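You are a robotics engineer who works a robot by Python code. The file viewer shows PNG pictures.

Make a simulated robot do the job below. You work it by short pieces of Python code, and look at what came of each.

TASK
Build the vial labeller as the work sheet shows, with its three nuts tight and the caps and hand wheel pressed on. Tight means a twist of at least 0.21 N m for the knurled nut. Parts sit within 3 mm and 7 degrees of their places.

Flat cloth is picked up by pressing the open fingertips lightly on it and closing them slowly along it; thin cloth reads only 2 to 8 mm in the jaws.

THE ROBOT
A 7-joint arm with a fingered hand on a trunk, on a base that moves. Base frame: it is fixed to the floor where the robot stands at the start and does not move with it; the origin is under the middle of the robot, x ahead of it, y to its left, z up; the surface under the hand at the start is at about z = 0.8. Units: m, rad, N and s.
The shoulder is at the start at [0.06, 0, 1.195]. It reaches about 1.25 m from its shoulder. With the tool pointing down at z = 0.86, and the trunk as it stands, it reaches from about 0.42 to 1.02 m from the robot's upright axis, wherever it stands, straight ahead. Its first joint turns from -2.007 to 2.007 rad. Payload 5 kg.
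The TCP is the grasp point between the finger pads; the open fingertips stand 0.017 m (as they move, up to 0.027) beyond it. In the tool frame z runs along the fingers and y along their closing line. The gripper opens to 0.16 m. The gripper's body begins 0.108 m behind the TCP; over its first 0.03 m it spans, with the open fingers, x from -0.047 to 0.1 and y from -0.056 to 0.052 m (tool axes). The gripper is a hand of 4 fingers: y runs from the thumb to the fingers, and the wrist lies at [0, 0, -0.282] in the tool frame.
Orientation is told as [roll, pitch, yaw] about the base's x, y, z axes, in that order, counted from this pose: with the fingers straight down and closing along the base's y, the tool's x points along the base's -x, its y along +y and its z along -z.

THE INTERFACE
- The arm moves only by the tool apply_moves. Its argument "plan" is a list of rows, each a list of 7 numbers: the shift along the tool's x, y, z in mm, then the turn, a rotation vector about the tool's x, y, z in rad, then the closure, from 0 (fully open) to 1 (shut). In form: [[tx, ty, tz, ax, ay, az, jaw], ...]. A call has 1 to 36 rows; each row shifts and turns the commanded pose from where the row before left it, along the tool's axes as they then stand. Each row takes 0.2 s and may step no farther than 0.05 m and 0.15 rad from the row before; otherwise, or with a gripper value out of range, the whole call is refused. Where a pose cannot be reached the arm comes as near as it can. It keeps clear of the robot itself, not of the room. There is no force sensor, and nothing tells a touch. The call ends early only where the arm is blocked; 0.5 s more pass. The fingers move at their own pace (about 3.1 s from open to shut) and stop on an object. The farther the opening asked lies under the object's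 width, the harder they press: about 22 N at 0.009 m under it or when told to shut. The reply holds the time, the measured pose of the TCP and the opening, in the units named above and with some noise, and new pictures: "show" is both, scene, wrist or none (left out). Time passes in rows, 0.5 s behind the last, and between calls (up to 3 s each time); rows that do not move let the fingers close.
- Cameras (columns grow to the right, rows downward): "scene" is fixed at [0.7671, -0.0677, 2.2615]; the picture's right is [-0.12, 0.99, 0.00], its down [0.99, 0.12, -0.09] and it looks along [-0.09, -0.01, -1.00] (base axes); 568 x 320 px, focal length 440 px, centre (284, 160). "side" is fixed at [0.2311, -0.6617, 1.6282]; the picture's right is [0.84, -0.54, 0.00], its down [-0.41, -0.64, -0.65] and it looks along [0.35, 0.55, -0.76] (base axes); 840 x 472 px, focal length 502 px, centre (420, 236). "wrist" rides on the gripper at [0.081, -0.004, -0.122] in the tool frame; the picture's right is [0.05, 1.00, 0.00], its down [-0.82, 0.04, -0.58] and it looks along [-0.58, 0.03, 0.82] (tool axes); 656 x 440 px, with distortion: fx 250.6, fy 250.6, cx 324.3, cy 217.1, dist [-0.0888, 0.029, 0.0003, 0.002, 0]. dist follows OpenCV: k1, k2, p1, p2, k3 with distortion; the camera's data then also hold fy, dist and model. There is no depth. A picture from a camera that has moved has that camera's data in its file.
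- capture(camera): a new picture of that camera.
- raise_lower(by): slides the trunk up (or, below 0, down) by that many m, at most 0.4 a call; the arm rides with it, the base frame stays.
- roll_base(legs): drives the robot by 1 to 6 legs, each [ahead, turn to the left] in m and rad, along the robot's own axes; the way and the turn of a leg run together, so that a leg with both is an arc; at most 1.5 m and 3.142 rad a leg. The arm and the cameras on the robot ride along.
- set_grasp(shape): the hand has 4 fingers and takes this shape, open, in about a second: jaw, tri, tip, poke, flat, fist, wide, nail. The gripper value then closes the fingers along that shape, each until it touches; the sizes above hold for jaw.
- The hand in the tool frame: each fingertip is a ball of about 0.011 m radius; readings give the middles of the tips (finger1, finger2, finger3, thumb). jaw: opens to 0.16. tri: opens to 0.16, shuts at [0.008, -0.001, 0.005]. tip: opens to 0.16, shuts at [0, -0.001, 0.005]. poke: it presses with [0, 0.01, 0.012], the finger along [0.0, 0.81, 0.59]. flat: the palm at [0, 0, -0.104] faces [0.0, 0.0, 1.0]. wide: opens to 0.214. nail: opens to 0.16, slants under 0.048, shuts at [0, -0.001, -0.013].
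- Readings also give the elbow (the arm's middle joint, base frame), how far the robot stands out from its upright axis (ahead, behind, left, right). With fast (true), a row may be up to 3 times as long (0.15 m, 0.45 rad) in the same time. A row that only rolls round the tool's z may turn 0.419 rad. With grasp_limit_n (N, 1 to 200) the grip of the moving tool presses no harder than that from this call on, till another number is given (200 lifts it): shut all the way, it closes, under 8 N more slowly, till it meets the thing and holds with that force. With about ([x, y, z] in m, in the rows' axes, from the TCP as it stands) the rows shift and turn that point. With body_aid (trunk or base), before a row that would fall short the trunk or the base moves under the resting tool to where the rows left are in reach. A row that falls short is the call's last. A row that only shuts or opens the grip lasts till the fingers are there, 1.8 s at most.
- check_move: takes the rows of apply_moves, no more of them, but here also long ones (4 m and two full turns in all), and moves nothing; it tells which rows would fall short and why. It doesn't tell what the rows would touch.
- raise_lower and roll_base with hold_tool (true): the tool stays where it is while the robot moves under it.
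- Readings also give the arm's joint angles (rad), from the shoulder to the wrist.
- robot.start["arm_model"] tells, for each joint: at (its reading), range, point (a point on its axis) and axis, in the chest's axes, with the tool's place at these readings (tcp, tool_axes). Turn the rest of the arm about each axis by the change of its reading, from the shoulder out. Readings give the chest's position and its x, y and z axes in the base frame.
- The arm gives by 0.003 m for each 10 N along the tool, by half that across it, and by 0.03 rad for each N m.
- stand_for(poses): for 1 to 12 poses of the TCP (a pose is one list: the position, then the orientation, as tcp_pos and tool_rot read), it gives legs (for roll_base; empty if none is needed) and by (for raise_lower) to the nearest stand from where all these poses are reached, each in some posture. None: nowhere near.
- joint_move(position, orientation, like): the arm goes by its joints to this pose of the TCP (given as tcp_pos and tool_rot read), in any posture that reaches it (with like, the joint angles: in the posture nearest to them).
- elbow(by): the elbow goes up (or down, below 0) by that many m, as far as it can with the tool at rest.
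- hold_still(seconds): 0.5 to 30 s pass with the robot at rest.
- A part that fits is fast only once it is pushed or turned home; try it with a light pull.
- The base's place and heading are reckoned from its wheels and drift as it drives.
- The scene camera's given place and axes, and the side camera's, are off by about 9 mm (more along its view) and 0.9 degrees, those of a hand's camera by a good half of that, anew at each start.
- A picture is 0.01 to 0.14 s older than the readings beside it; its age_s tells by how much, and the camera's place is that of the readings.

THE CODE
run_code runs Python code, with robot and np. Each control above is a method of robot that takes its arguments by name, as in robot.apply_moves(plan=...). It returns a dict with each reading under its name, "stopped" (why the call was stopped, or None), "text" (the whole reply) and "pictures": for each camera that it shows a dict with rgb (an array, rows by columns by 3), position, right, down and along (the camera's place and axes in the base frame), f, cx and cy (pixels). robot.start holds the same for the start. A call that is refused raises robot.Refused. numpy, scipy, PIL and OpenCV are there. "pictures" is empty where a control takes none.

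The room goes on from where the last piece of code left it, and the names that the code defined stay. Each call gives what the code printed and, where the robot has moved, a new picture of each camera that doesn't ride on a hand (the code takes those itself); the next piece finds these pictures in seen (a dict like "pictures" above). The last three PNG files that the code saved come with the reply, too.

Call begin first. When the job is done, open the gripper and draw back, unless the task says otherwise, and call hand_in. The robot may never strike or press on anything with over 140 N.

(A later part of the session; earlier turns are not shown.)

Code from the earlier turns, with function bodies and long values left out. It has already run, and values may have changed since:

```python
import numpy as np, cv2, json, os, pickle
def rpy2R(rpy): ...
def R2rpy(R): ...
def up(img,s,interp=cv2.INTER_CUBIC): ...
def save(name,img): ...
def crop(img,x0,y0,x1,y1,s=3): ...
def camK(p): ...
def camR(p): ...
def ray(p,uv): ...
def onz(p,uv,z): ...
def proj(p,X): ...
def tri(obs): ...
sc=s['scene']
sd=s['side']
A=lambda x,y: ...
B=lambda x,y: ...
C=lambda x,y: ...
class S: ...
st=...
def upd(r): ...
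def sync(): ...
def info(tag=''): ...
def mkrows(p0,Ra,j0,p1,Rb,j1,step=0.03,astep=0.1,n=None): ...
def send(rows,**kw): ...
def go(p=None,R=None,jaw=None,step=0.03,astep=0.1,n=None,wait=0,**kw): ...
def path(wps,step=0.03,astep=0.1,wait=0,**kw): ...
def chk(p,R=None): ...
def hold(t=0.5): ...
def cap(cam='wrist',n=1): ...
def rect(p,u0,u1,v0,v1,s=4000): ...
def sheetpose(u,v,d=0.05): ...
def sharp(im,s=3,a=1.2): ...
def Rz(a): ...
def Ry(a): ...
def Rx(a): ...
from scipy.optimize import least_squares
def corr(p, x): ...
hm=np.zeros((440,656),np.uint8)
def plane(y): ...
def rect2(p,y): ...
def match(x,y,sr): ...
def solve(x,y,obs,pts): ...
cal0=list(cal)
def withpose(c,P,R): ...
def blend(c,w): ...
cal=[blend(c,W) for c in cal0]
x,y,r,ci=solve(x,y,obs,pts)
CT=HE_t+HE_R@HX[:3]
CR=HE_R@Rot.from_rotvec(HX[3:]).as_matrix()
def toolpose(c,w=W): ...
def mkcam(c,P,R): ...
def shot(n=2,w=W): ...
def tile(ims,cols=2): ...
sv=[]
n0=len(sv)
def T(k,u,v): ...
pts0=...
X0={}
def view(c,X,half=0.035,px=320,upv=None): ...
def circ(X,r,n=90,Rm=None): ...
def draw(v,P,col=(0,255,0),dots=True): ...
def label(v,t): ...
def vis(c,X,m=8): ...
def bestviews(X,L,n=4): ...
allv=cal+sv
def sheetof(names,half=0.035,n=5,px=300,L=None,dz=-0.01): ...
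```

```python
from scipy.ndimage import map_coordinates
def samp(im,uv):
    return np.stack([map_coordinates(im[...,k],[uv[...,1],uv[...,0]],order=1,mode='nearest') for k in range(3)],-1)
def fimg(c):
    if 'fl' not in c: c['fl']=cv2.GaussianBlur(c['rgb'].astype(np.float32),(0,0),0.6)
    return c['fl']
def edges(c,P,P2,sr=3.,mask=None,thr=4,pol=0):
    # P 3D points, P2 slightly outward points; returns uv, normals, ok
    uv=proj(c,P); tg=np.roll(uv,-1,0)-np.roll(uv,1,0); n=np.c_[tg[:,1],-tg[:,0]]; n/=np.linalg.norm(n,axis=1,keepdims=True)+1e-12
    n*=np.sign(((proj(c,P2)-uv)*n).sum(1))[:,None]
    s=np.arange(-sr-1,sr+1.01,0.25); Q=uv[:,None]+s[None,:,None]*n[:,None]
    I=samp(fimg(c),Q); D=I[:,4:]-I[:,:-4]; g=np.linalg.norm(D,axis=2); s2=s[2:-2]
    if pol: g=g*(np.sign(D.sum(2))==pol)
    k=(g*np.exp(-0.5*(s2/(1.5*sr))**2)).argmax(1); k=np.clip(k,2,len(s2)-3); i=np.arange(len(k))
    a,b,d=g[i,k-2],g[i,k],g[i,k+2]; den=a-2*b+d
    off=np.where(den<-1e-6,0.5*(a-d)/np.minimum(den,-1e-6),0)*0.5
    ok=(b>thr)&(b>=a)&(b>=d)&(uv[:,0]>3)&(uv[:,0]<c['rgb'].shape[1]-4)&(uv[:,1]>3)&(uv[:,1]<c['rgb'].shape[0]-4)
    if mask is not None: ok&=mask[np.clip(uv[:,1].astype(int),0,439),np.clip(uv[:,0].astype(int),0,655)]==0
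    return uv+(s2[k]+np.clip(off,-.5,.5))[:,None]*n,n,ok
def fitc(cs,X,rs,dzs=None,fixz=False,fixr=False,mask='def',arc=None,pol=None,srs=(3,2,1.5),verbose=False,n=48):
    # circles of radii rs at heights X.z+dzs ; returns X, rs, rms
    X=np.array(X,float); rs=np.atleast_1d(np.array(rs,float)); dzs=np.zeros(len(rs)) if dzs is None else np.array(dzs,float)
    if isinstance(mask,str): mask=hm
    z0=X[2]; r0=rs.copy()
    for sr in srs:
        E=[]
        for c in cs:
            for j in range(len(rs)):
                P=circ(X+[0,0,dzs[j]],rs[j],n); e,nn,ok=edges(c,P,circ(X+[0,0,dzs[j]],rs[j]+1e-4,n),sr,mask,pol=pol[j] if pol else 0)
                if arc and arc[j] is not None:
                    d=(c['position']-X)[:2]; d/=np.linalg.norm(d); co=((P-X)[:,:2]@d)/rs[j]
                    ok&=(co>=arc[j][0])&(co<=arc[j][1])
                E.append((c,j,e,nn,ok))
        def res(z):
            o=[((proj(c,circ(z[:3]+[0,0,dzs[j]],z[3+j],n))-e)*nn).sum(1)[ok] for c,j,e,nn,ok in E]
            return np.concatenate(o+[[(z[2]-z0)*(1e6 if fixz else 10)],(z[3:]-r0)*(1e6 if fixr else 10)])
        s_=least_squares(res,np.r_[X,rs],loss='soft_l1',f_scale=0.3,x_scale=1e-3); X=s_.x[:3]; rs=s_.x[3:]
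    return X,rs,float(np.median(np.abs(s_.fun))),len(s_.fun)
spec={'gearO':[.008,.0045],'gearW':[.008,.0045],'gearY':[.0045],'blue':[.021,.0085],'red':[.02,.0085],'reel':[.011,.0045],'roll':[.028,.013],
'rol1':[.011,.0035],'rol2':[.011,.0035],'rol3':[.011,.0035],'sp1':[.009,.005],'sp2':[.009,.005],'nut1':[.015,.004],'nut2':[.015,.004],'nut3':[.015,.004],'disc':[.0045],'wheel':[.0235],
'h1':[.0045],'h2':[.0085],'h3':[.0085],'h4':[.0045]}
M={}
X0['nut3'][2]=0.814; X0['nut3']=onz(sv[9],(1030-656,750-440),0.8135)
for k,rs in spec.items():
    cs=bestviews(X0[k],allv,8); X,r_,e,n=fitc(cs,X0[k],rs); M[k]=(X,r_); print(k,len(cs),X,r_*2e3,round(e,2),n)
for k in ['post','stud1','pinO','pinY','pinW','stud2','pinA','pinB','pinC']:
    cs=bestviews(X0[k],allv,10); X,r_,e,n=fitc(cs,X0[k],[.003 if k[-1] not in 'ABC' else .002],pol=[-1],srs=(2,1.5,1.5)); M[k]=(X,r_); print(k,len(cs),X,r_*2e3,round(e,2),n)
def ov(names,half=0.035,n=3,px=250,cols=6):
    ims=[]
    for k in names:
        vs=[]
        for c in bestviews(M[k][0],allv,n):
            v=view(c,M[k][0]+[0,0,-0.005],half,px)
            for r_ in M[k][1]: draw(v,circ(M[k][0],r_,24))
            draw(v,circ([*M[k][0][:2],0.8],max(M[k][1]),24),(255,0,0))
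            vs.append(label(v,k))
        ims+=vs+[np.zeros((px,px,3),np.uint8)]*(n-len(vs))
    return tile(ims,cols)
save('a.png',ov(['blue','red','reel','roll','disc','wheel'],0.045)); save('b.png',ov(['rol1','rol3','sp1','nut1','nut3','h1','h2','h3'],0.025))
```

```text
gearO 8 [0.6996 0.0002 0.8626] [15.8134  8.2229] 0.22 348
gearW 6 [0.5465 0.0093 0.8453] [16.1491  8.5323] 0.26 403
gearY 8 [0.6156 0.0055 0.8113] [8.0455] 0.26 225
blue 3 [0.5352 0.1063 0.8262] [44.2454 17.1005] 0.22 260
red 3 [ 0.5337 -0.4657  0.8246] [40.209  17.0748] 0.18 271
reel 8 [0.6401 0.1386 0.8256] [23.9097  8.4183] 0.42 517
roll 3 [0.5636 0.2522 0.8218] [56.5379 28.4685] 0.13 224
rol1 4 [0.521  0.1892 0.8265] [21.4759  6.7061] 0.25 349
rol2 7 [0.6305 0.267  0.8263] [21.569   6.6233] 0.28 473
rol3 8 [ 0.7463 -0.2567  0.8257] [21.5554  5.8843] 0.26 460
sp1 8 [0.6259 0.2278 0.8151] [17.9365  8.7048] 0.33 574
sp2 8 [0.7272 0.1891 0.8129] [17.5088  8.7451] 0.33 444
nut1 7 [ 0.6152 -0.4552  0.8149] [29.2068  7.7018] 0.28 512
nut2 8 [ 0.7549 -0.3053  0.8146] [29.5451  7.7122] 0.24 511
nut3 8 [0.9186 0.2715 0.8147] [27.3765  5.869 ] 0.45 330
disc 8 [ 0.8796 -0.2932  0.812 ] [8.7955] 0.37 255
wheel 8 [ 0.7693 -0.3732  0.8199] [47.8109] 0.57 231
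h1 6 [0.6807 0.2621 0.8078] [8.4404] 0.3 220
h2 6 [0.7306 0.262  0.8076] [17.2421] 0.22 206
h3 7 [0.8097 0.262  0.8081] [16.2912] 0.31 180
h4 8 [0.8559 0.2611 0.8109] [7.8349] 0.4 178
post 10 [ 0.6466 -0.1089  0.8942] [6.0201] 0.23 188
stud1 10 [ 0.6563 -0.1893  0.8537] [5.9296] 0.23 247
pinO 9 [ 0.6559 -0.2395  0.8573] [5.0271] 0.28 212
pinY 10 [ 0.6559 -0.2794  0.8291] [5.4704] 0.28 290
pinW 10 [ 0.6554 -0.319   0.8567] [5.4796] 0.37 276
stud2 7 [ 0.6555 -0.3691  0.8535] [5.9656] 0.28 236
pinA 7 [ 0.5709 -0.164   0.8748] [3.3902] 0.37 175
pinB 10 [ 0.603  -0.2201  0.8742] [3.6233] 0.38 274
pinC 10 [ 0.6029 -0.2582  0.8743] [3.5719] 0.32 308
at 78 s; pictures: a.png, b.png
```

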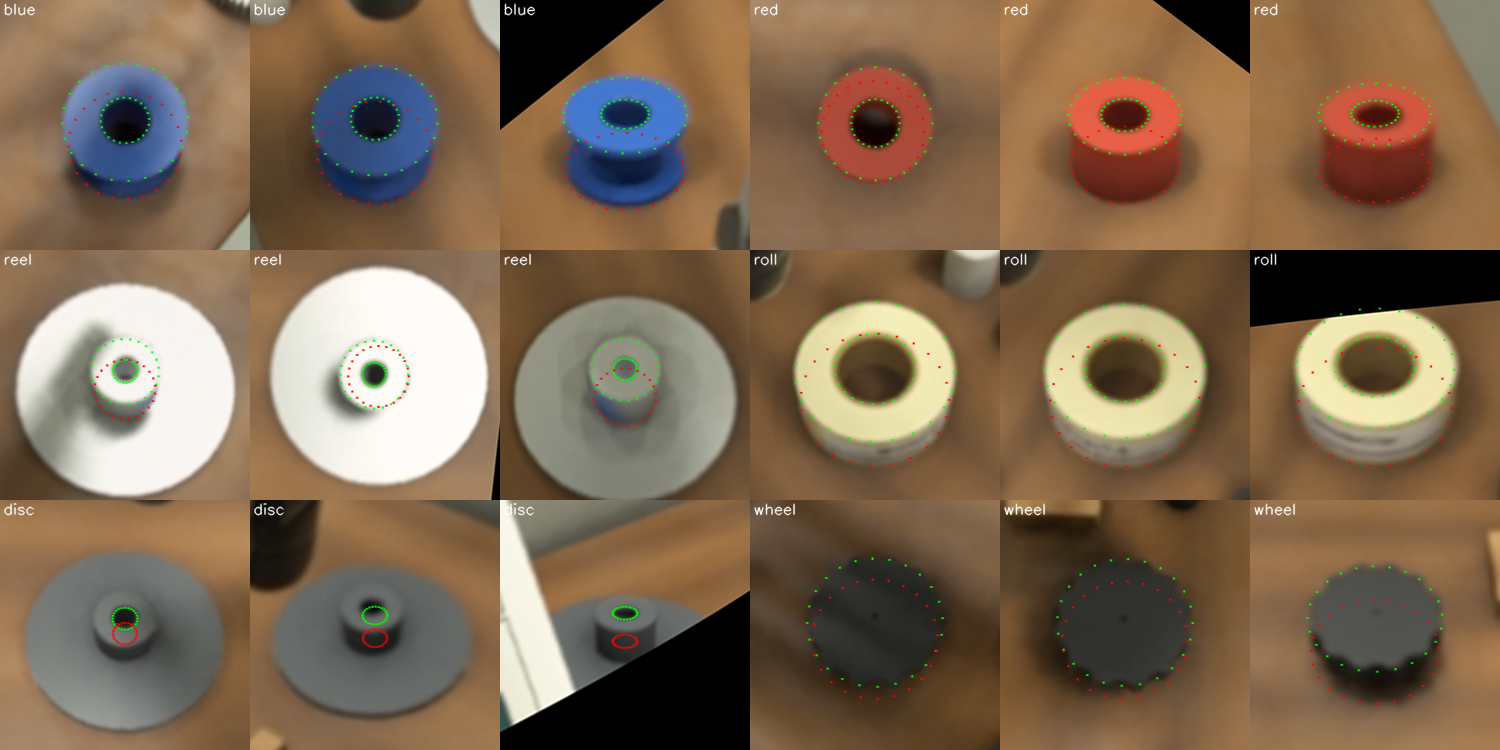

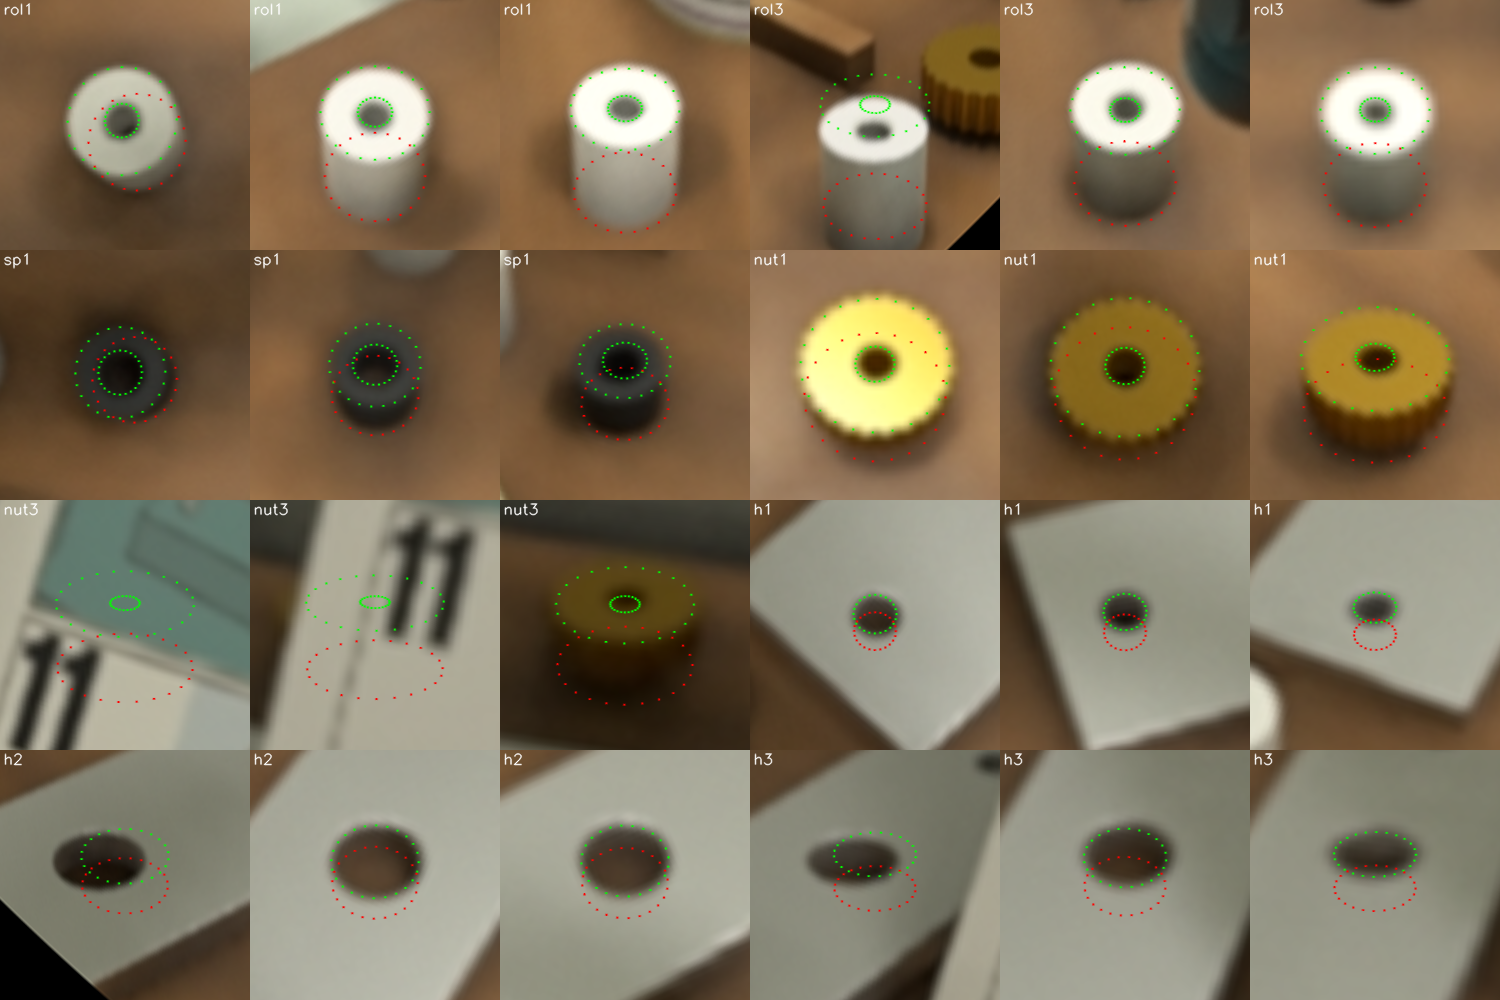

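```python
cal=[mkcam(c,*toolpose(c)) for c in cal0]
allv=cal+sv
spec['disc']=[.011,.0045]
X0['disc']=np.array([0.8765,-0.2932,0.815])
for k,rs in spec.items():
    cs=bestviews(X0[k],allv if k not in('nut3','h3','h4') else sv[8:10],8); X,r_,e,n=fitc(cs,X0[k],rs); M[k]=(X,r_); print(k,len(cs),X,r_*2e3,round(e,2),n)
for k in ['post','stud1','pinO','pinY','pinW','stud2','pinA','pinB','pinC']:
    cs=bestviews(M[k][0],allv,12); X,r_,e,n=fitc(cs,M[k][0],[.003 if k[-1] not in 'ABC' else .002],pol=[-1],srs=(2,1.5,1.5)); M[k]=(X,r_); print(k,len(cs),X,r_*2e3,round(e,2),n)
for k,z,r_ in [('reel',0.803,0.0405),('disc',0.803,0.036),('gearO',.81,.022),('gearW',.81,.024),('gearY',.81,.018),('post',0.836,0.015),('pinA',0.836,0.012)]:
    X=np.r_[M[k][0][:2],z]; cs=bestviews(X,allv,8); X,r_,e,n=fitc(cs,X,[r_]); M[k+'_b']=(X,r_); print(k,'base',len(cs),X,r_*2e3,round(e,2),n)
for k,r_ in [('red',.02),('rol1',.011),('rol2',.011),('roll',.028),('sp1',.009),('sp2',.009),('blue',.022)]:
    X=np.r_[M[k][0][:2],0.8]; cs=bestviews(X,allv,8); X,r_,e,n=fitc(cs,X,[r_],arc=[(0.2,1)],fixr=True); print(k,'foot',len(cs),X,round(e,2),n)
save('a.png',ov(['reel_b','disc_b','gearO_b','gearW_b','gearY_b','post_b','pinA_b','disc'],0.045))
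```

```text
gearO 8 [0.6995 0.0002 0.8627] [15.9175  8.494 ] 0.25 675
gearW 6 [0.5465 0.0089 0.8457] [15.8582  8.6191] 0.39 463
gearY 8 [0.6155 0.0055 0.8112] [8.0467] 0.24 354
blue 3 [0.5352 0.1063 0.8262] [44.2454 17.1005] 0.22 260
red 3 [ 0.5337 -0.4657  0.825 ] [40.1516 17.0386] 0.18 272
reel 8 [0.64   0.1385 0.8253] [24.3017  8.2889] 0.33 691
roll 3 [0.5635 0.2522 0.8214] [56.6588 28.7006] 0.16 245
rol1 4 [0.5211 0.1892 0.8256] [21.4335  6.8917] 0.2 347
rol2 7 [0.6303 0.2669 0.8261] [21.6605  6.6499] 0.3 597
rol3 8 [ 0.7463 -0.2566  0.8255] [21.5804  6.1074] 0.29 694
sp1 8 [0.6257 0.2281 0.814 ] [18.1993  8.5456] 0.3 647
sp2 8 [0.7269 0.1888 0.8139] [17.7515  8.5341] 0.29 597
nut1 7 [ 0.6152 -0.4552  0.8146] [29.2378  7.6764] 0.32 595
nut2 8 [ 0.755  -0.3053  0.8146] [29.3037  7.6939] 0.23 704
nut3 2 [0.9224 0.2725 0.8134] [29.191   7.9576] 0.18 166
disc 8 [ 0.8776 -0.2931  0.8168] [20.9852  7.9434] 0.3 596
wheel 8 [ 0.7701 -0.3737  0.821 ] [46.7188] 0.34 300
h1 6 [0.6804 0.2619 0.8075] [8.4123] 0.2 271
h2 6 [0.7303 0.2618 0.8081] [17.1774] 0.2 267
h3 2 [0.8121 0.2623 0.8064] [16.8299] 0.14 95
h4 2 [0.8624 0.2624 0.8069] [8.0816] 0.15 93
post 12 [ 0.6465 -0.1091  0.894 ] [5.9254] 0.21 494
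stud1 12 [ 0.6564 -0.1894  0.8536] [5.9874] 0.2 540
pinO 9 [ 0.6563 -0.2396  0.8565] [5.3559] 0.3 392
pinY 11 [ 0.6561 -0.2794  0.8287] [5.5138] 0.29 489
pinW 11 [ 0.6556 -0.319   0.8567] [5.517] 0.39 463
stud2 7 [ 0.6555 -0.3691  0.8536] [5.9945] 0.28 240
pinA 7 [ 0.5711 -0.1638  0.8742] [3.61] 0.37 288
pinB 10 [ 0.6031 -0.2202  0.8741] [3.6484] 0.34 423
pinC 9 [ 0.6029 -0.2583  0.8741] [3.5626] 0.35 405
reel base 8 [0.6402 0.1386 0.8028] [84.3785] 0.17 333
disc base 8 [ 0.878  -0.2931  0.8029] [71.5193] 0.25 320
gearO base 8 [0.7002 0.0003 0.81  ] [47.6357] 0.36 252
gearW base 7 [0.5463 0.0092 0.8097] [49.0075] 0.41 221
gearY base 8 [0.6154 0.0055 0.8108] [32.614] 0.3 289
post base 8 [ 0.6463 -0.1089  0.8355] [30.5066] 0.27 313
pinA base 8 [ 0.5712 -0.1638  0.8391] [23.3309] 0.29 285
red foot 4 [ 0.5339 -0.465   0.8001] 0.25 74
rol1 foot 3 [0.5214 0.1895 0.8018] 0.19 45
rol2 foot 7 [0.6305 0.2676 0.801 ] 0.28 110
roll foot 3 [0.5635 0.2521 0.7999] 0.12 59
sp1 foot 7 [0.6258 0.2285 0.8007] 0.22 145
sp2 foot 8 [0.727  0.1893 0.8006] 0.15 159
blue foot 5 [0.5355 0.1063 0.8005] 0.32 80
at 78 s; pictures: a.png
```

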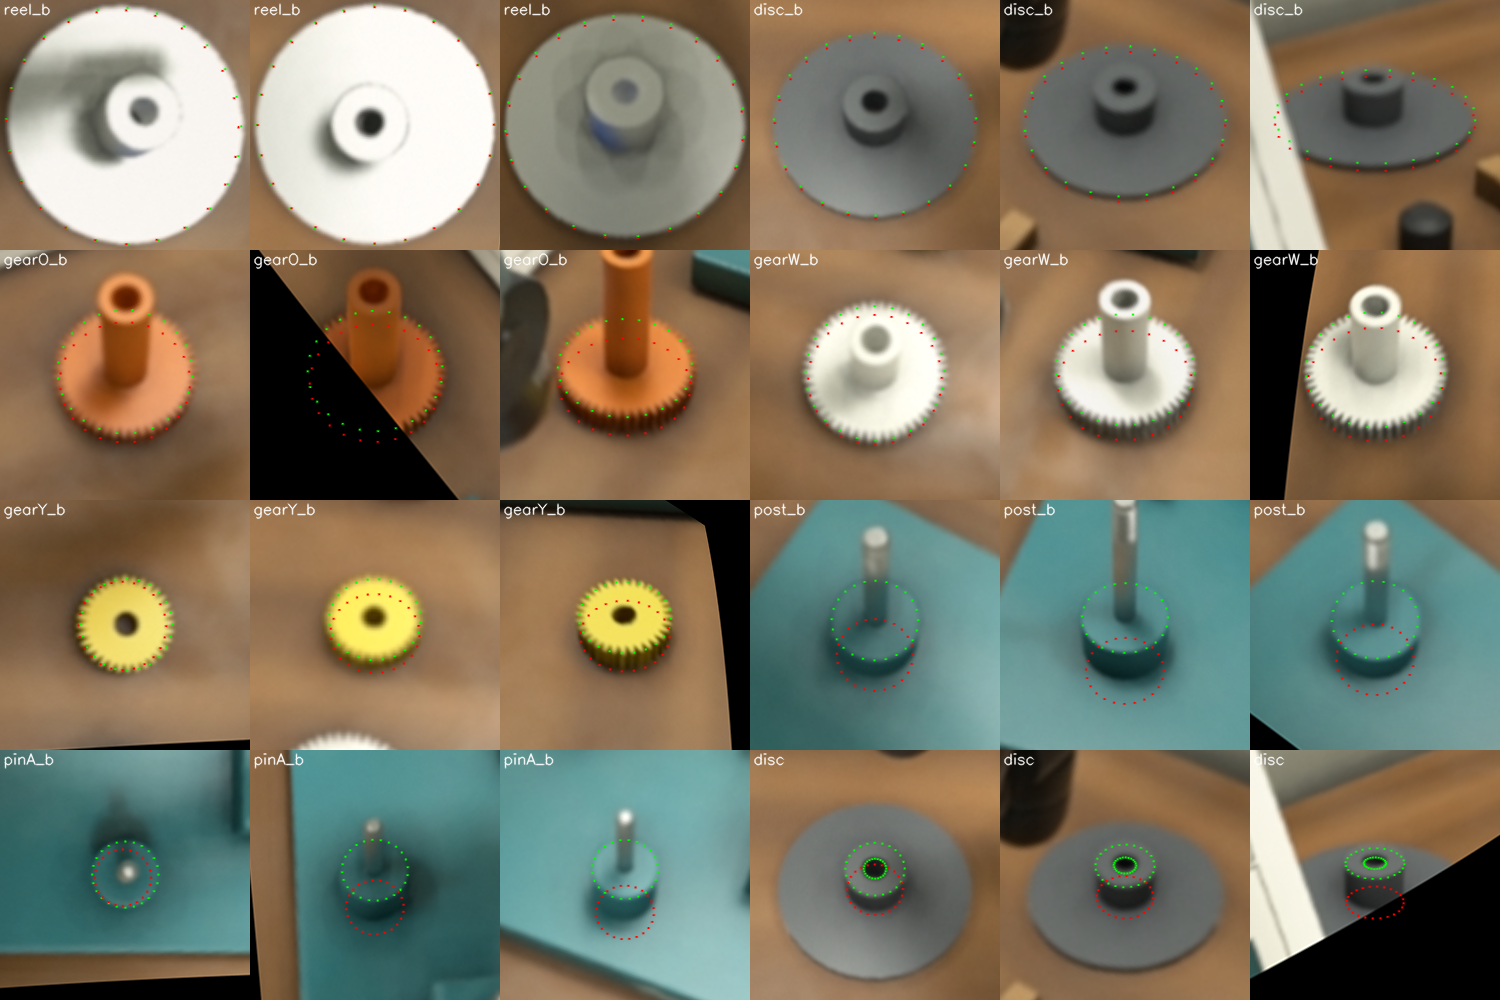

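```python
path([([0.62,0.15,1.0],[0,0,0.7]),([0.6,-0.1,1.02],[0,0,0]),([0.6,-0.52,1.0],[0,0,0])],step=0.04,wait=2); info()
def grip(j,rows=1,**kw):
    return send([[0,0,0,0,0,0,float(j)]]*rows,**kw)
def shape(s_):
    r=upd(robot.set_grasp(shape=s_)); st.jaw=0.; st.shape=s_; return r
tipdata={}
ims=[]
for s_ in ['tri','tip','nail','jaw']:
    shape(s_); tipdata[s_]=[]
    for j in [0,0.4,0.6,0.7,0.8,0.9,1.0]:
        r=grip(j,2); tipdata[s_].append((j,r['finger_gap'],np.array(r['fingertips'])))
        print(s_,j,r['finger_gap'],np.round(np.array(r['fingertips'])*1e3,1).tolist())
        if j==0.8:
            c=shot(1); ims.append(c['rgb']); sdv=cap('side'); u,v=proj(sdv,st.mp).astype(int); ims.append(cv2.resize(crop(sdv['rgb'],u-120,v-130,u+120,v+30,1),(656,440),interpolation=cv2.INTER_CUBIC))
save('a.png',tile(ims,2))
```

```text
t=83.3 pos [ 0.6028 -0.5219  1.0013] rpy [0.002 0.001 0.006] err mm [ 2.8 -1.9  1.3] rot err [0.002 0.001 0.006] gap 0.1598
tri 0 0.1598 [[30.0, 90.1, 6.1], [-0.1, 90.1, 5.8], [-29.6, 124.7, -14.8], [-0.2, -94.1, 3.9]]
tri 0.4 0.0949 [[30.2, 57.9, 5.5], [0.4, 58.0, 5.8], [-29.6, 124.7, -14.8], [0.3, -60.4, 3.5]]
tri 0.6 0.0636 [[30.1, 42.0, 5.2], [0.3, 41.5, 5.5], [-29.7, 124.5, -14.9], [0.0, -44.0, 4.0]]
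tri 0.7 0.0488 [[30.6, 34.8, 5.8], [-0.6, 34.8, 5.7], [-29.7, 124.5, -14.9], [0.7, -36.4, 4.2]]
tri 0.8 0.032 [[30.0, 25.3, 5.9], [0.2, 25.0, 5.5], [-30.2, 125.3, -15.0], [1.2, -28.8, 4.2]]
tri 0.9 0.0157 [[30.2, 17.8, 5.1], [-0.2, 17.3, 6.6], [-29.5, 117.5, -6.7], [0.1, -20.8, 4.4]]
tri 1.0 0.0 [[30.0, -6.2, -1.9], [0.0, 10.2, 7.6], [-30.0, 111.8, -5.9], [0.4, -6.7, 3.2]]
tip 0 0.1596 [[30.1, 123.4, -14.2], [-0.4, 90.9, 6.7], [-29.9, 124.5, -15.4], [-0.1, -92.6, 4.4]]
tip 0.4 0.0955 [[30.1, 123.2, -13.9], [-0.3, 58.2, 6.6], [-29.9, 125.4, -14.9], [-0.3, -60.8, 4.2]]
tip 0.6 0.0638 [[30.2, 122.3, -11.8], [0.4, 41.6, 6.2], [-29.9, 125.4, -14.9], [0.0, -43.7, 3.9]]
tip 0.7 0.0486 [[30.0, 125.2, -15.3], [0.2, 33.3, 6.2], [-30.5, 123.7, -14.2], [-0.1, -36.5, 3.6]]
tip 0.8 0.0303 [[30.5, 120.5, -10.6], [-0.7, 26.0, 6.4], [-30.0, 121.4, -11.8], [0.3, -29.0, 4.2]]
tip 0.9 0.0157 [[29.9, 122.9, -11.9], [0.1, 17.8, 6.1], [-30.4, 124.5, -13.2], [-0.3, -20.9, 4.3]]
tip 1.0 0.0 [[30.4, 113.3, -4.9], [0.1, 8.1, 6.5], [-29.9, 114.0, -5.2], [-0.3, -8.3, 4.8]]
nail 0 0.1598 [[30.3, 124.9, -15.6], [0.2, 89.7, 6.2], [-29.9, 124.4, -15.9], [-0.2, -93.1, 4.2]]
nail 0.4 0.0963 [[29.7, 123.6, -15.1], [-0.1, 58.2, 6.7], [-30.7, 121.9, -12.0], [-0.5, -62.5, 3.8]]
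nail 0.6 0.0635 [[30.1, 124.6, -15.0], [0.0, 42.9, 0.1], [-29.4, 123.9, -15.1], [0.4, -44.1, -0.9]]
nail 0.7 0.0483 [[30.6, 123.5, -15.9], [-0.5, 34.3, -11.9], [-30.5, 119.7, -10.2], [-0.5, -37.0, -14.0]]
nail 0.8 0.0312 [[30.0, 120.7, -11.1], [-0.5, 25.9, -11.7], [-30.0, 125.5, -15.1], [0.4, -29.1, -14.1]]
nail 0.9 0.0162 [[30.0, 120.7, -11.1], [-0.2, 17.9, -11.8], [-30.4, 121.5, -12.3], [-0.2, -21.0, -14.4]]
nail 1.0 0.0 [[30.1, 119.3, -9.4], [-0.4, 5.5, -12.1], [-30.5, 115.6, -7.1], [0.2, -12.0, -15.2]]
jaw 0 0.1588 [[30.4, 90.9, 6.0], [0.2, 90.0, 6.1], [-29.8, 90.8, 6.1], [-0.2, -92.8, 4.2]]
jaw 0.4 0.0978 [[31.1, 58.1, 6.9], [0.0, 58.3, 6.6], [-29.8, 58.0, 7.7], [-0.2, -60.6, 4.0]]
jaw 0.6 0.0644 [[30.3, 42.0, 7.1], [0.5, 43.2, 7.0], [-29.7, 43.1, 6.4], [0.2, -45.4, 4.3]]
jaw 0.7 0.0488 [[29.5, 35.3, 6.2], [0.5, 35.5, 7.3], [-29.9, 35.3, 5.6], [0.2, -36.6, 4.2]]
jaw 0.8 0.0331 [[29.8, 27.3, 6.0], [0.1, 27.5, 6.2], [-31.3, 27.2, 7.6], [-0.1, -28.8, 4.2]]
jaw 0.9 0.0156 [[30.2, 19.1, 6.0], [-0.8, 19.1, 5.7], [-30.4, 17.7, 6.2], [-0.1, -19.3, 3.7]]
jaw 1.0 0.0001 [[30.4, -0.6, 3.1], [-0.1, 12.1, 6.7], [-30.0, -0.5, 2.9], [0.0, -4.9, 2.6]]
at 129 s; pictures: scene, side, a.png
```

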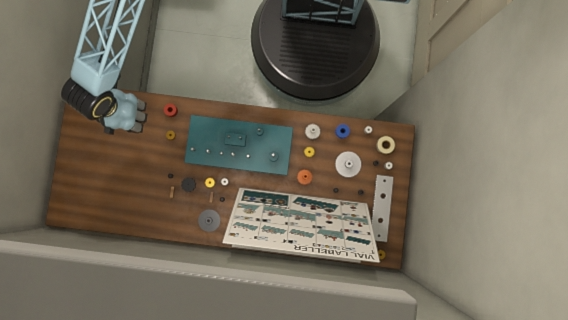

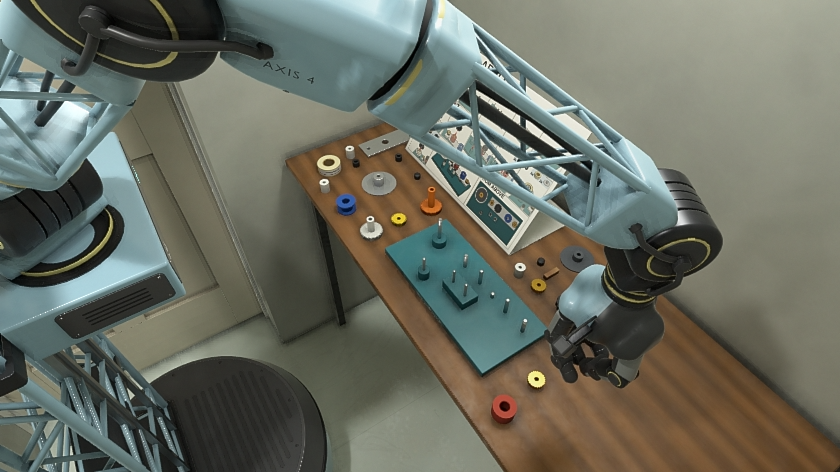

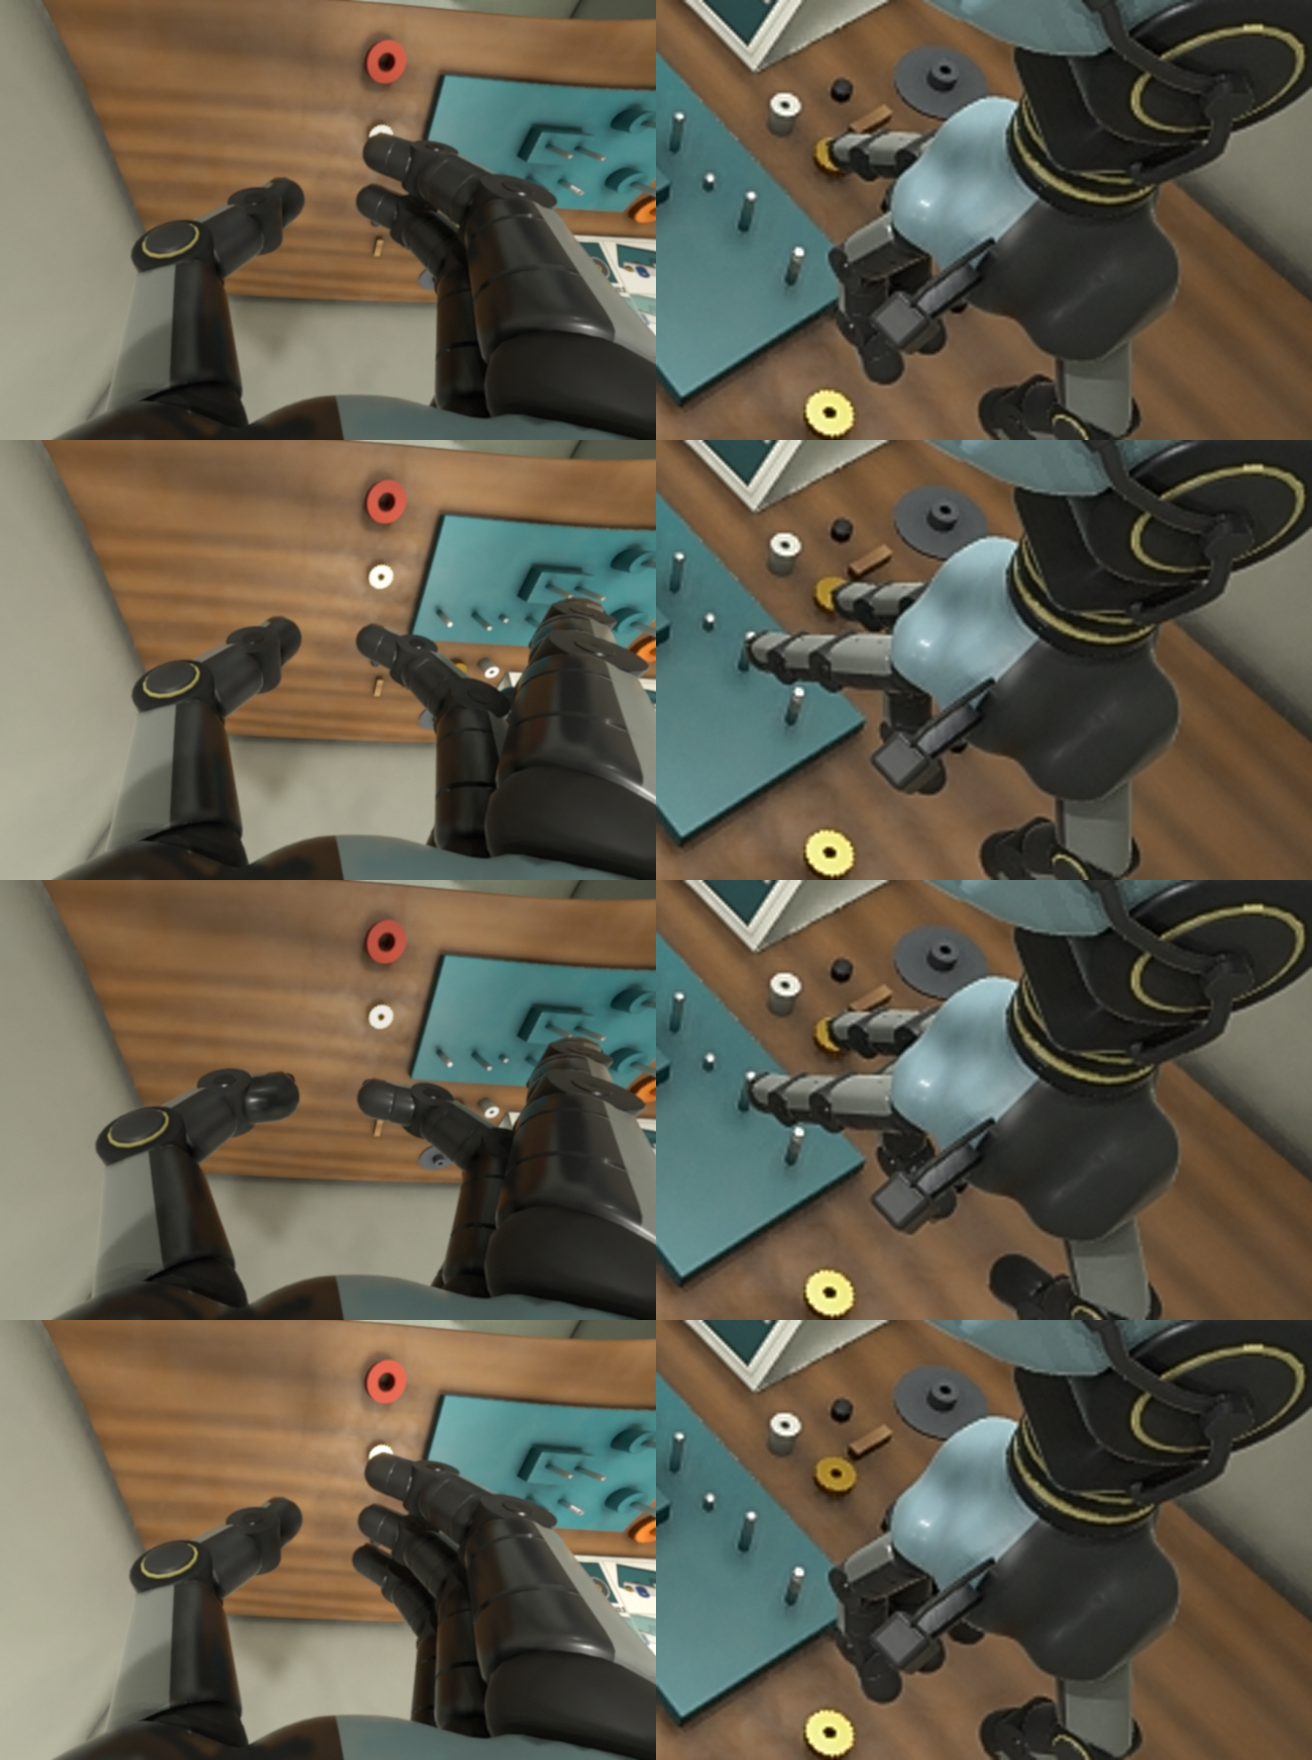

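```python
def toolcam(c):
    q=dict(c); q['position']=CT; q['right'],q['down'],q['along']=CR.T; return q
def planeimg(c,x0=0.0,s=3000,y0=-0.13,y1=0.15,z0=-0.13,z1=0.035):
    q=toolcam(c); Y,Z=np.meshgrid(np.arange(y0,y1,1/s),np.arange(z0,z1,1/s))
    uv=proj(q,np.c_[np.full(Y.size,x0),Y.ravel(),Z.ravel()]).astype(np.float32).reshape(*Y.shape,2)
    im=cv2.remap(c['rgb'],uv[...,0],uv[...,1],cv2.INTER_CUBIC); im=(255*(im/255.)**0.65).astype(np.uint8)
    for a in np.arange(-0.12,0.15,0.02):
        u=int((a-y0)*s); im[::3,u]=(0,255,0); cv2.putText(im,'%d'%round(a*1e3),(u-10,12),0,0.4,(255,255,0))
    for a in np.arange(-0.12,0.03,0.02):
        v=int((a-z0)*s); im[v,::3]=(0,255,0); cv2.putText(im,'%d'%round(a*1e3),(0,v),0,0.4,(255,255,0))
    for t in c['tips']: cv2.circle(im,(int((t[1]-y0)*s),int((t[2]-z0)*s)),int(0.011*s),(255,0,0),1)
    return im
hs=[c for c in st.shots if c['cam']=='wrist'][-4:]
save('a.png',tile([planeimg(hs[1]),planeimg(hs[2]),planeimg(hs[3]),planeimg(sv[3])],2))
save('b.png',tile([up(sv[9]['rgb'][150:400,280:520],3),up(sv[8]['rgb'][30:400,330:600],2),up(sv[2]['rgb'][190:400,330:520],3),up(sv[5]['rgb'][0:250,400:656],3)],2))
```

```text
at 129 s; pictures: a.png, b.png
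```

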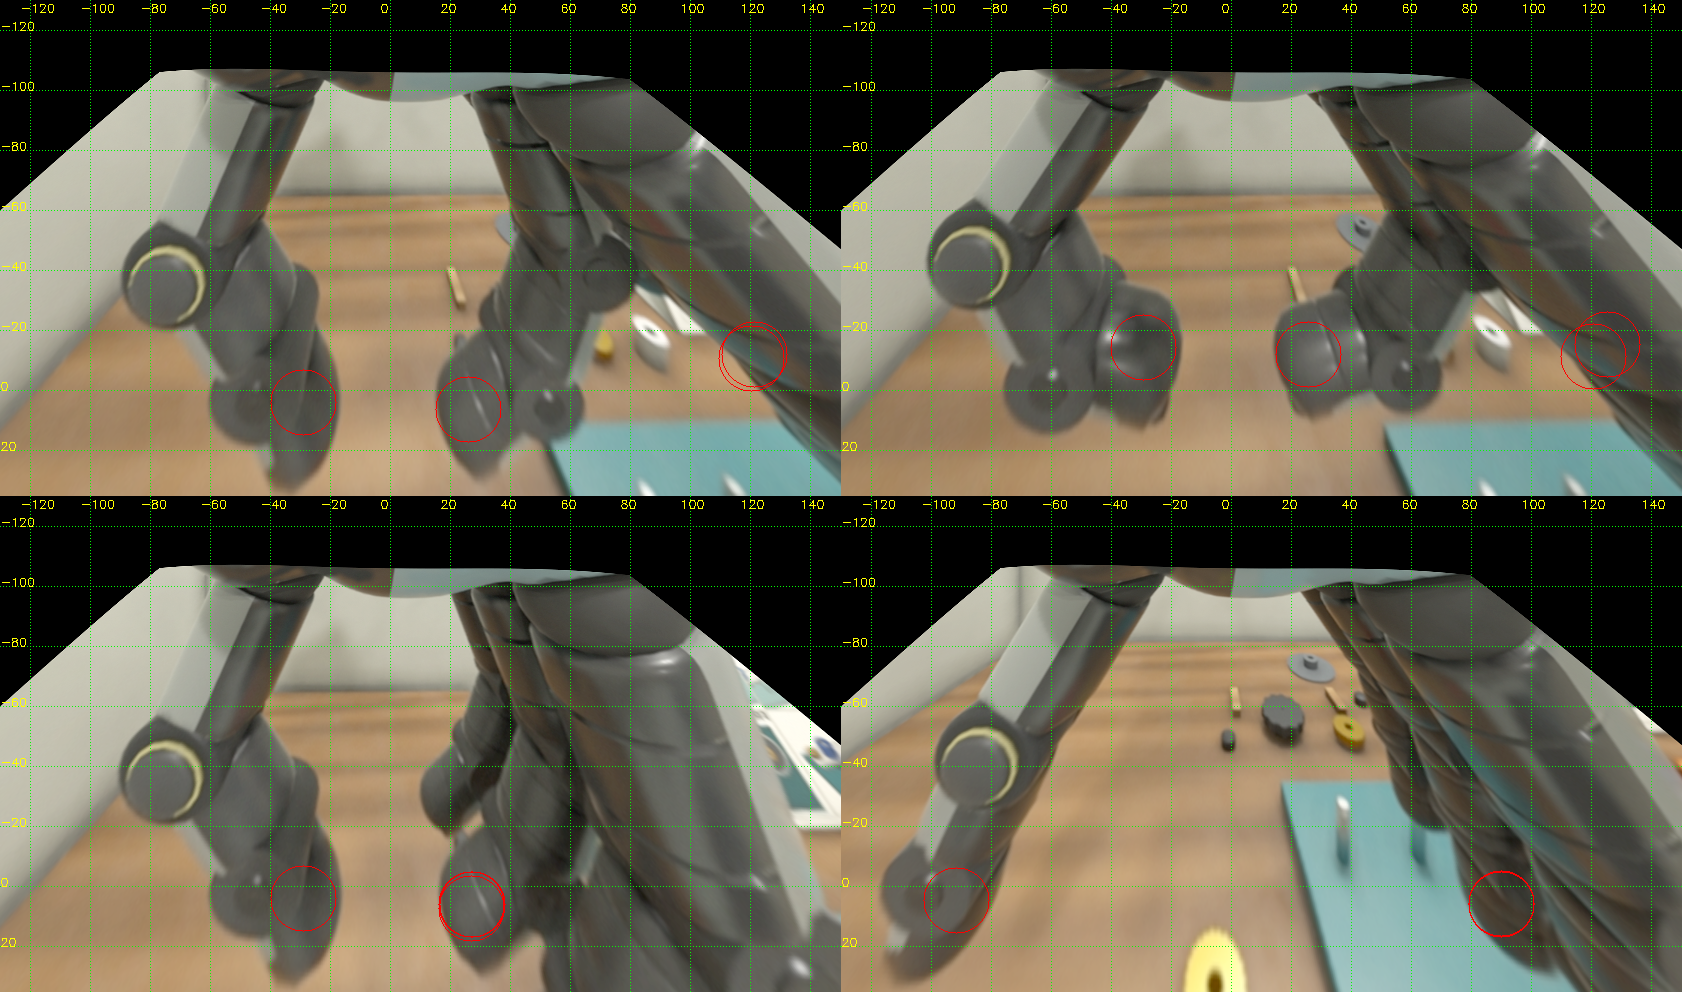

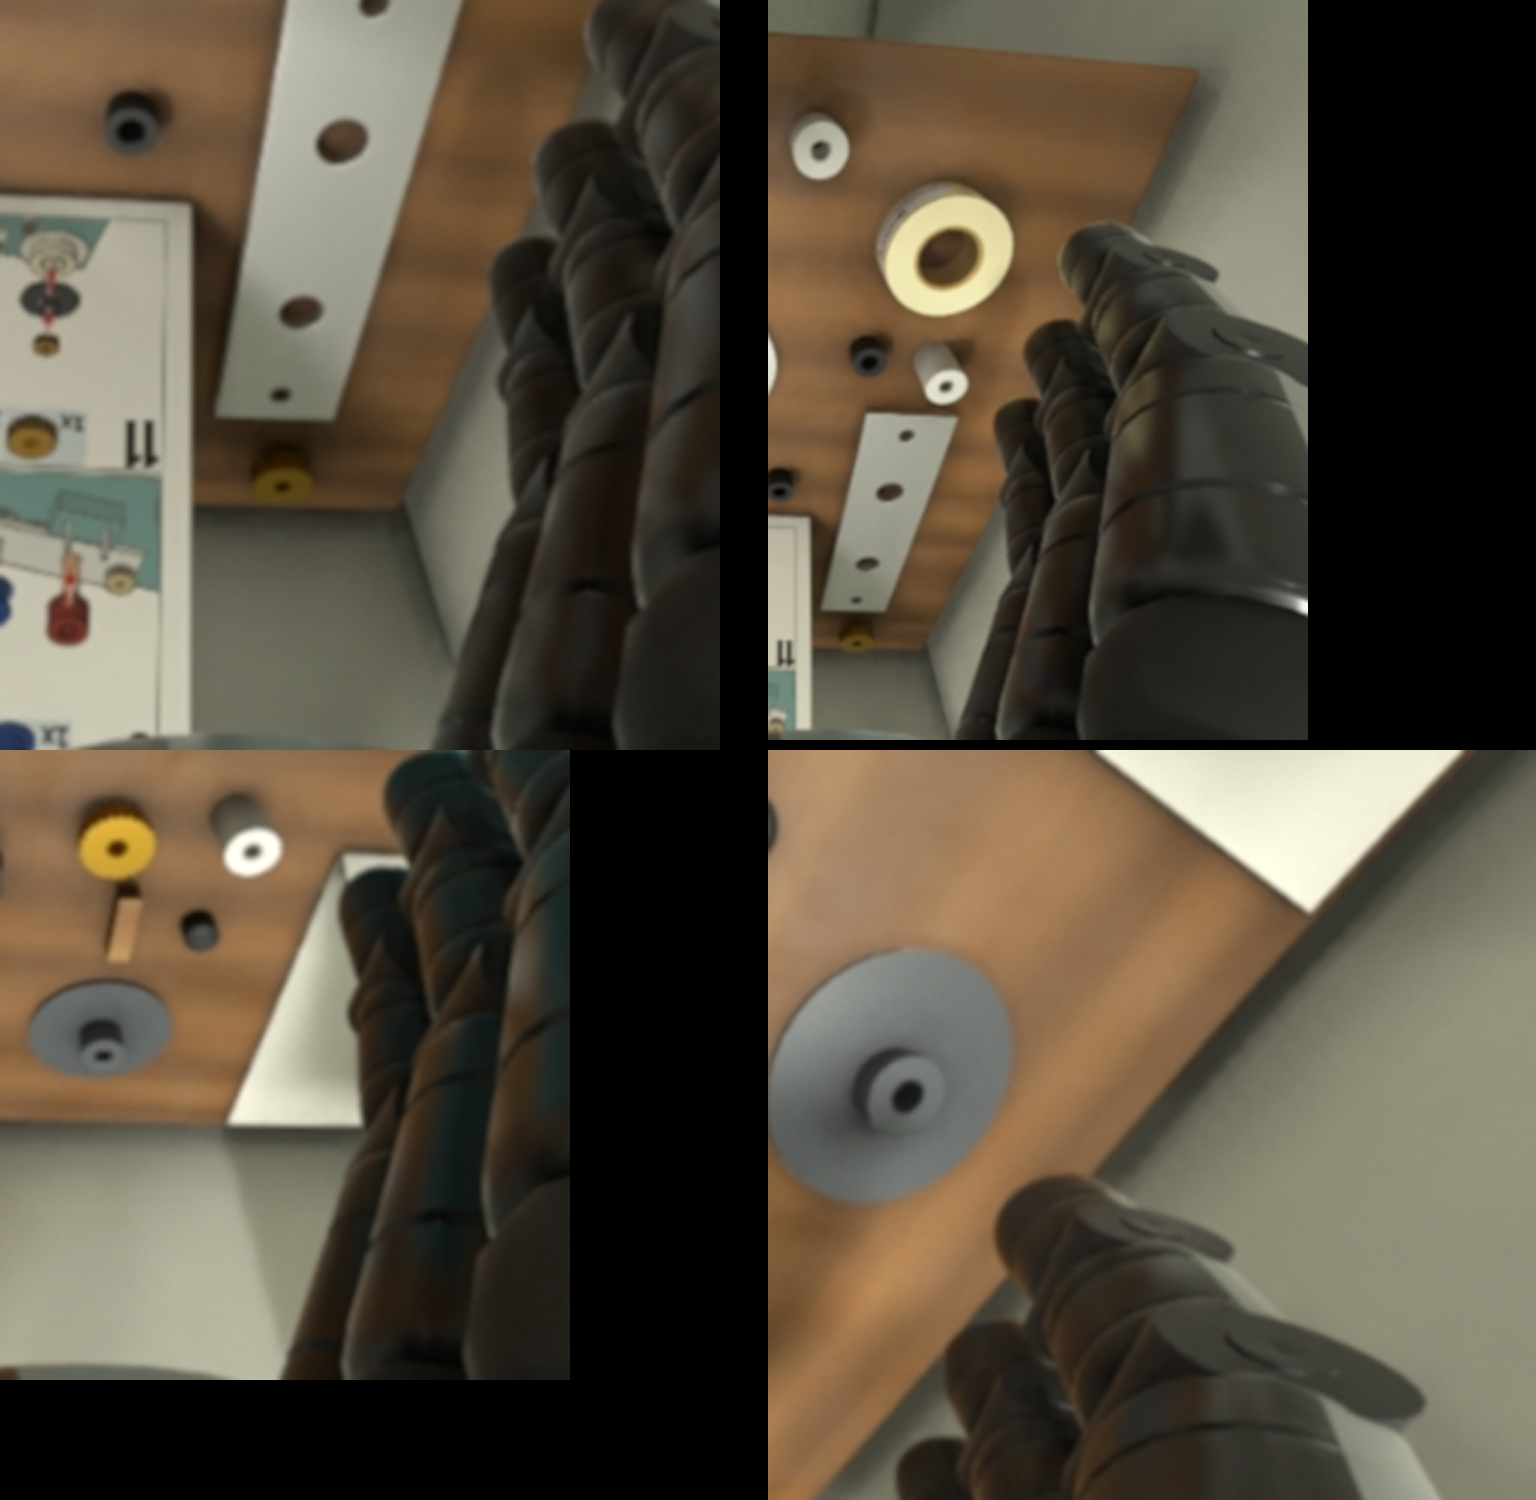

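```python
cor=[(M['red'][0],B(538,825),C(150,148)),(M['nut1'][0],B(666,716),C(152,274)),(M['wheel'][0],B(794,413),C(241,523)),(M['roll'][0],A(236,570),C(1230,324)),(M['blue'][0],A(304,723),C(1014,254)),
(M['gearO'][0],A(647,678),C(827,483)),(M['gearW'][0],A(401,796),C(867,250)),(M['gearY'][0],A(515,794),C(846,359)),(M['nut2'][0],B(675,339),C(350,513)),(M['rol3'][0],B(601,268),C(423,508)),
(M['disc'][0],B(833,218),C(342,704)),(M['rol1'][0],A(217,649),C(1143,247)),(M['rol2'][0],A(319,514),C(1245,427)),(M['h2'][0],A(460,487),C(1215,579)),(M['post'][0],B(281,78),C(666,374)),
(plane(y)[0]+0.297*plane(y)[2],A(755,72),C(1198,910))]
FX={}
for nm,c0,k in(('side',sd,1),('scene',sc,2)):
    Xs=np.array([c[0] for c in cor]); uv=np.array([c[k] for c in cor])-0.4
    s_=least_squares(lambda z:np.r_[(proj(corr(c0,z),Xs)-uv).ravel(),z[:3]*20],np.zeros(6),loss='soft_l1',f_scale=0.5,x_scale=0.01); FX[nm]=s_.x; print(nm,s_.x,np.round(s_.fun[:-3],1))
def fcap(nm,n=1):
    c=cap(nm,n); q=corr(c,FX[nm]); st.shots[-1]=q; return q
sdc=corr(sd,FX['side']); scc=corr(sc,FX['scene'])
print('table corner back left',onz(sv[9],(280+403/3,150+508/3),0.8),onz(sv[8],(330+(926-768)/2,30+648/2),0.8),onz(scc,C(1303,945),0.8))
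print('front left',onz(sv[8],(545,64),0.8),onz(scc,C(1373,228),0.8))
print('foot corner',onz(sv[5],(400+(1310-768)/3,(912-750)/3),0.803),onz(sv[2],(330+228/3,190+(1125-750)/3),0.803))
# wall corner line: vertical line through rays
def vline(obs):
    A_=[];b=[]
    for c,uv in obs:
        v=ray(c,uv); n=np.array([-v[1],v[0]]); n/=np.linalg.norm(n); A_.append(n); b.append(n@c['position'][:2])
    return np.linalg.lstsq(np.array(A_),np.array(b),rcond=None)[0],np.array(A_),np.array(b)
print(vline([(sv[9],(280+452/3,150+660/3)),(sv[9],(280+425/3,150+575/3)),(sv[8],(330+(948-768)/2,30+730/2)),(sdc,(445,5)),(sdc,(443,60)),(scc,(470,312))]))
for nm,c,uvs in [('bridge',sv[9],[(280+217/3,150+415/3),(280+335/3,150+420/3),(1035-656,572-440),(1093-656,575-440)]),('block',sv[1],[(961-656,82),(1042-656,85),(1036-656,130),(961-656,127)])]:
    print(nm,onz(c,uvs,0.808 if nm=='bridge' else 0.839))
print(onz(sv[4],[(302,1027-880),(302,1062-880),(438,1038-880),(429,1069-880)],0.81))
```

```text
side [ 0.0015 -0.0066 -0.0126  0.0009  0.0072 -0.0003] [ 0.1  0.1 -0.3  0.   0.2  0.3 -0.2 -0.1 -0.2 -0.1 -0.1 -0.3  0.2  0.2  0.2 -0.2 -0.2 -0.   0.   0.1  0.2 -0.2  0.   0.   0.  -0.1  0.3 -0.1  0.1 -0.3 -0.6
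  4.6]
scene [-0.0045 -0.0189  0.0112 -0.0289  0.009  -0.0006] [-0.5 -0.1 -0.3  0.1 -0.1  0.1  0.2  0.   0.4  0.   0.3 -0.1  0.2 -0.2  0.2  0.  -0.1  0.1  0.1  0.1  0.2 -0.1  0.1  0.2 -0.1  0.1 -0.2  0.   0.1  0.2 -2.9
 -2.2]
table corner back left [0.9608 0.348  0.8   ] [0.9583 0.3492 0.8   ] [0.9614 0.3477 0.8   ]
front left [0.4826 0.3443 0.8   ] [0.4864 0.3461 0.8   ]
foot corner [ 0.9532 -0.2086  0.803 ] [ 0.9549 -0.2073  0.803 ]
(array([0.9653, 0.3506]), array([[-0.4196,  0.9077],
       [-0.4189,  0.908 ],
       [-0.3656,  0.9308],
       [-0.8081,  0.589 ],
       [-0.8076,  0.5897],
       [-0.8979,  0.4402]]), array([-0.0864, -0.0859, -0.0247, -0.5782, -0.5785, -0.7044]))
bridge [[0.8771 0.2356 0.808 ]
 [0.8784 0.2907 0.808 ]
 [0.6651 0.235  0.808 ]
 [0.6642 0.2881 0.808 ]]
block [[ 0.5873 -0.2715  0.839 ]
 [ 0.5858 -0.206   0.839 ]
 [ 0.6224 -0.2048  0.839 ]
 [ 0.6235 -0.2709  0.839 ]]
[[ 0.7827 -0.4237  0.81  ]
 [ 0.8185 -0.4235  0.81  ]
 [ 0.7857 -0.2951  0.81  ]
 [ 0.8192 -0.2943  0.81  ]]
at 129 s; pictures: none, as the robot has not moved
```

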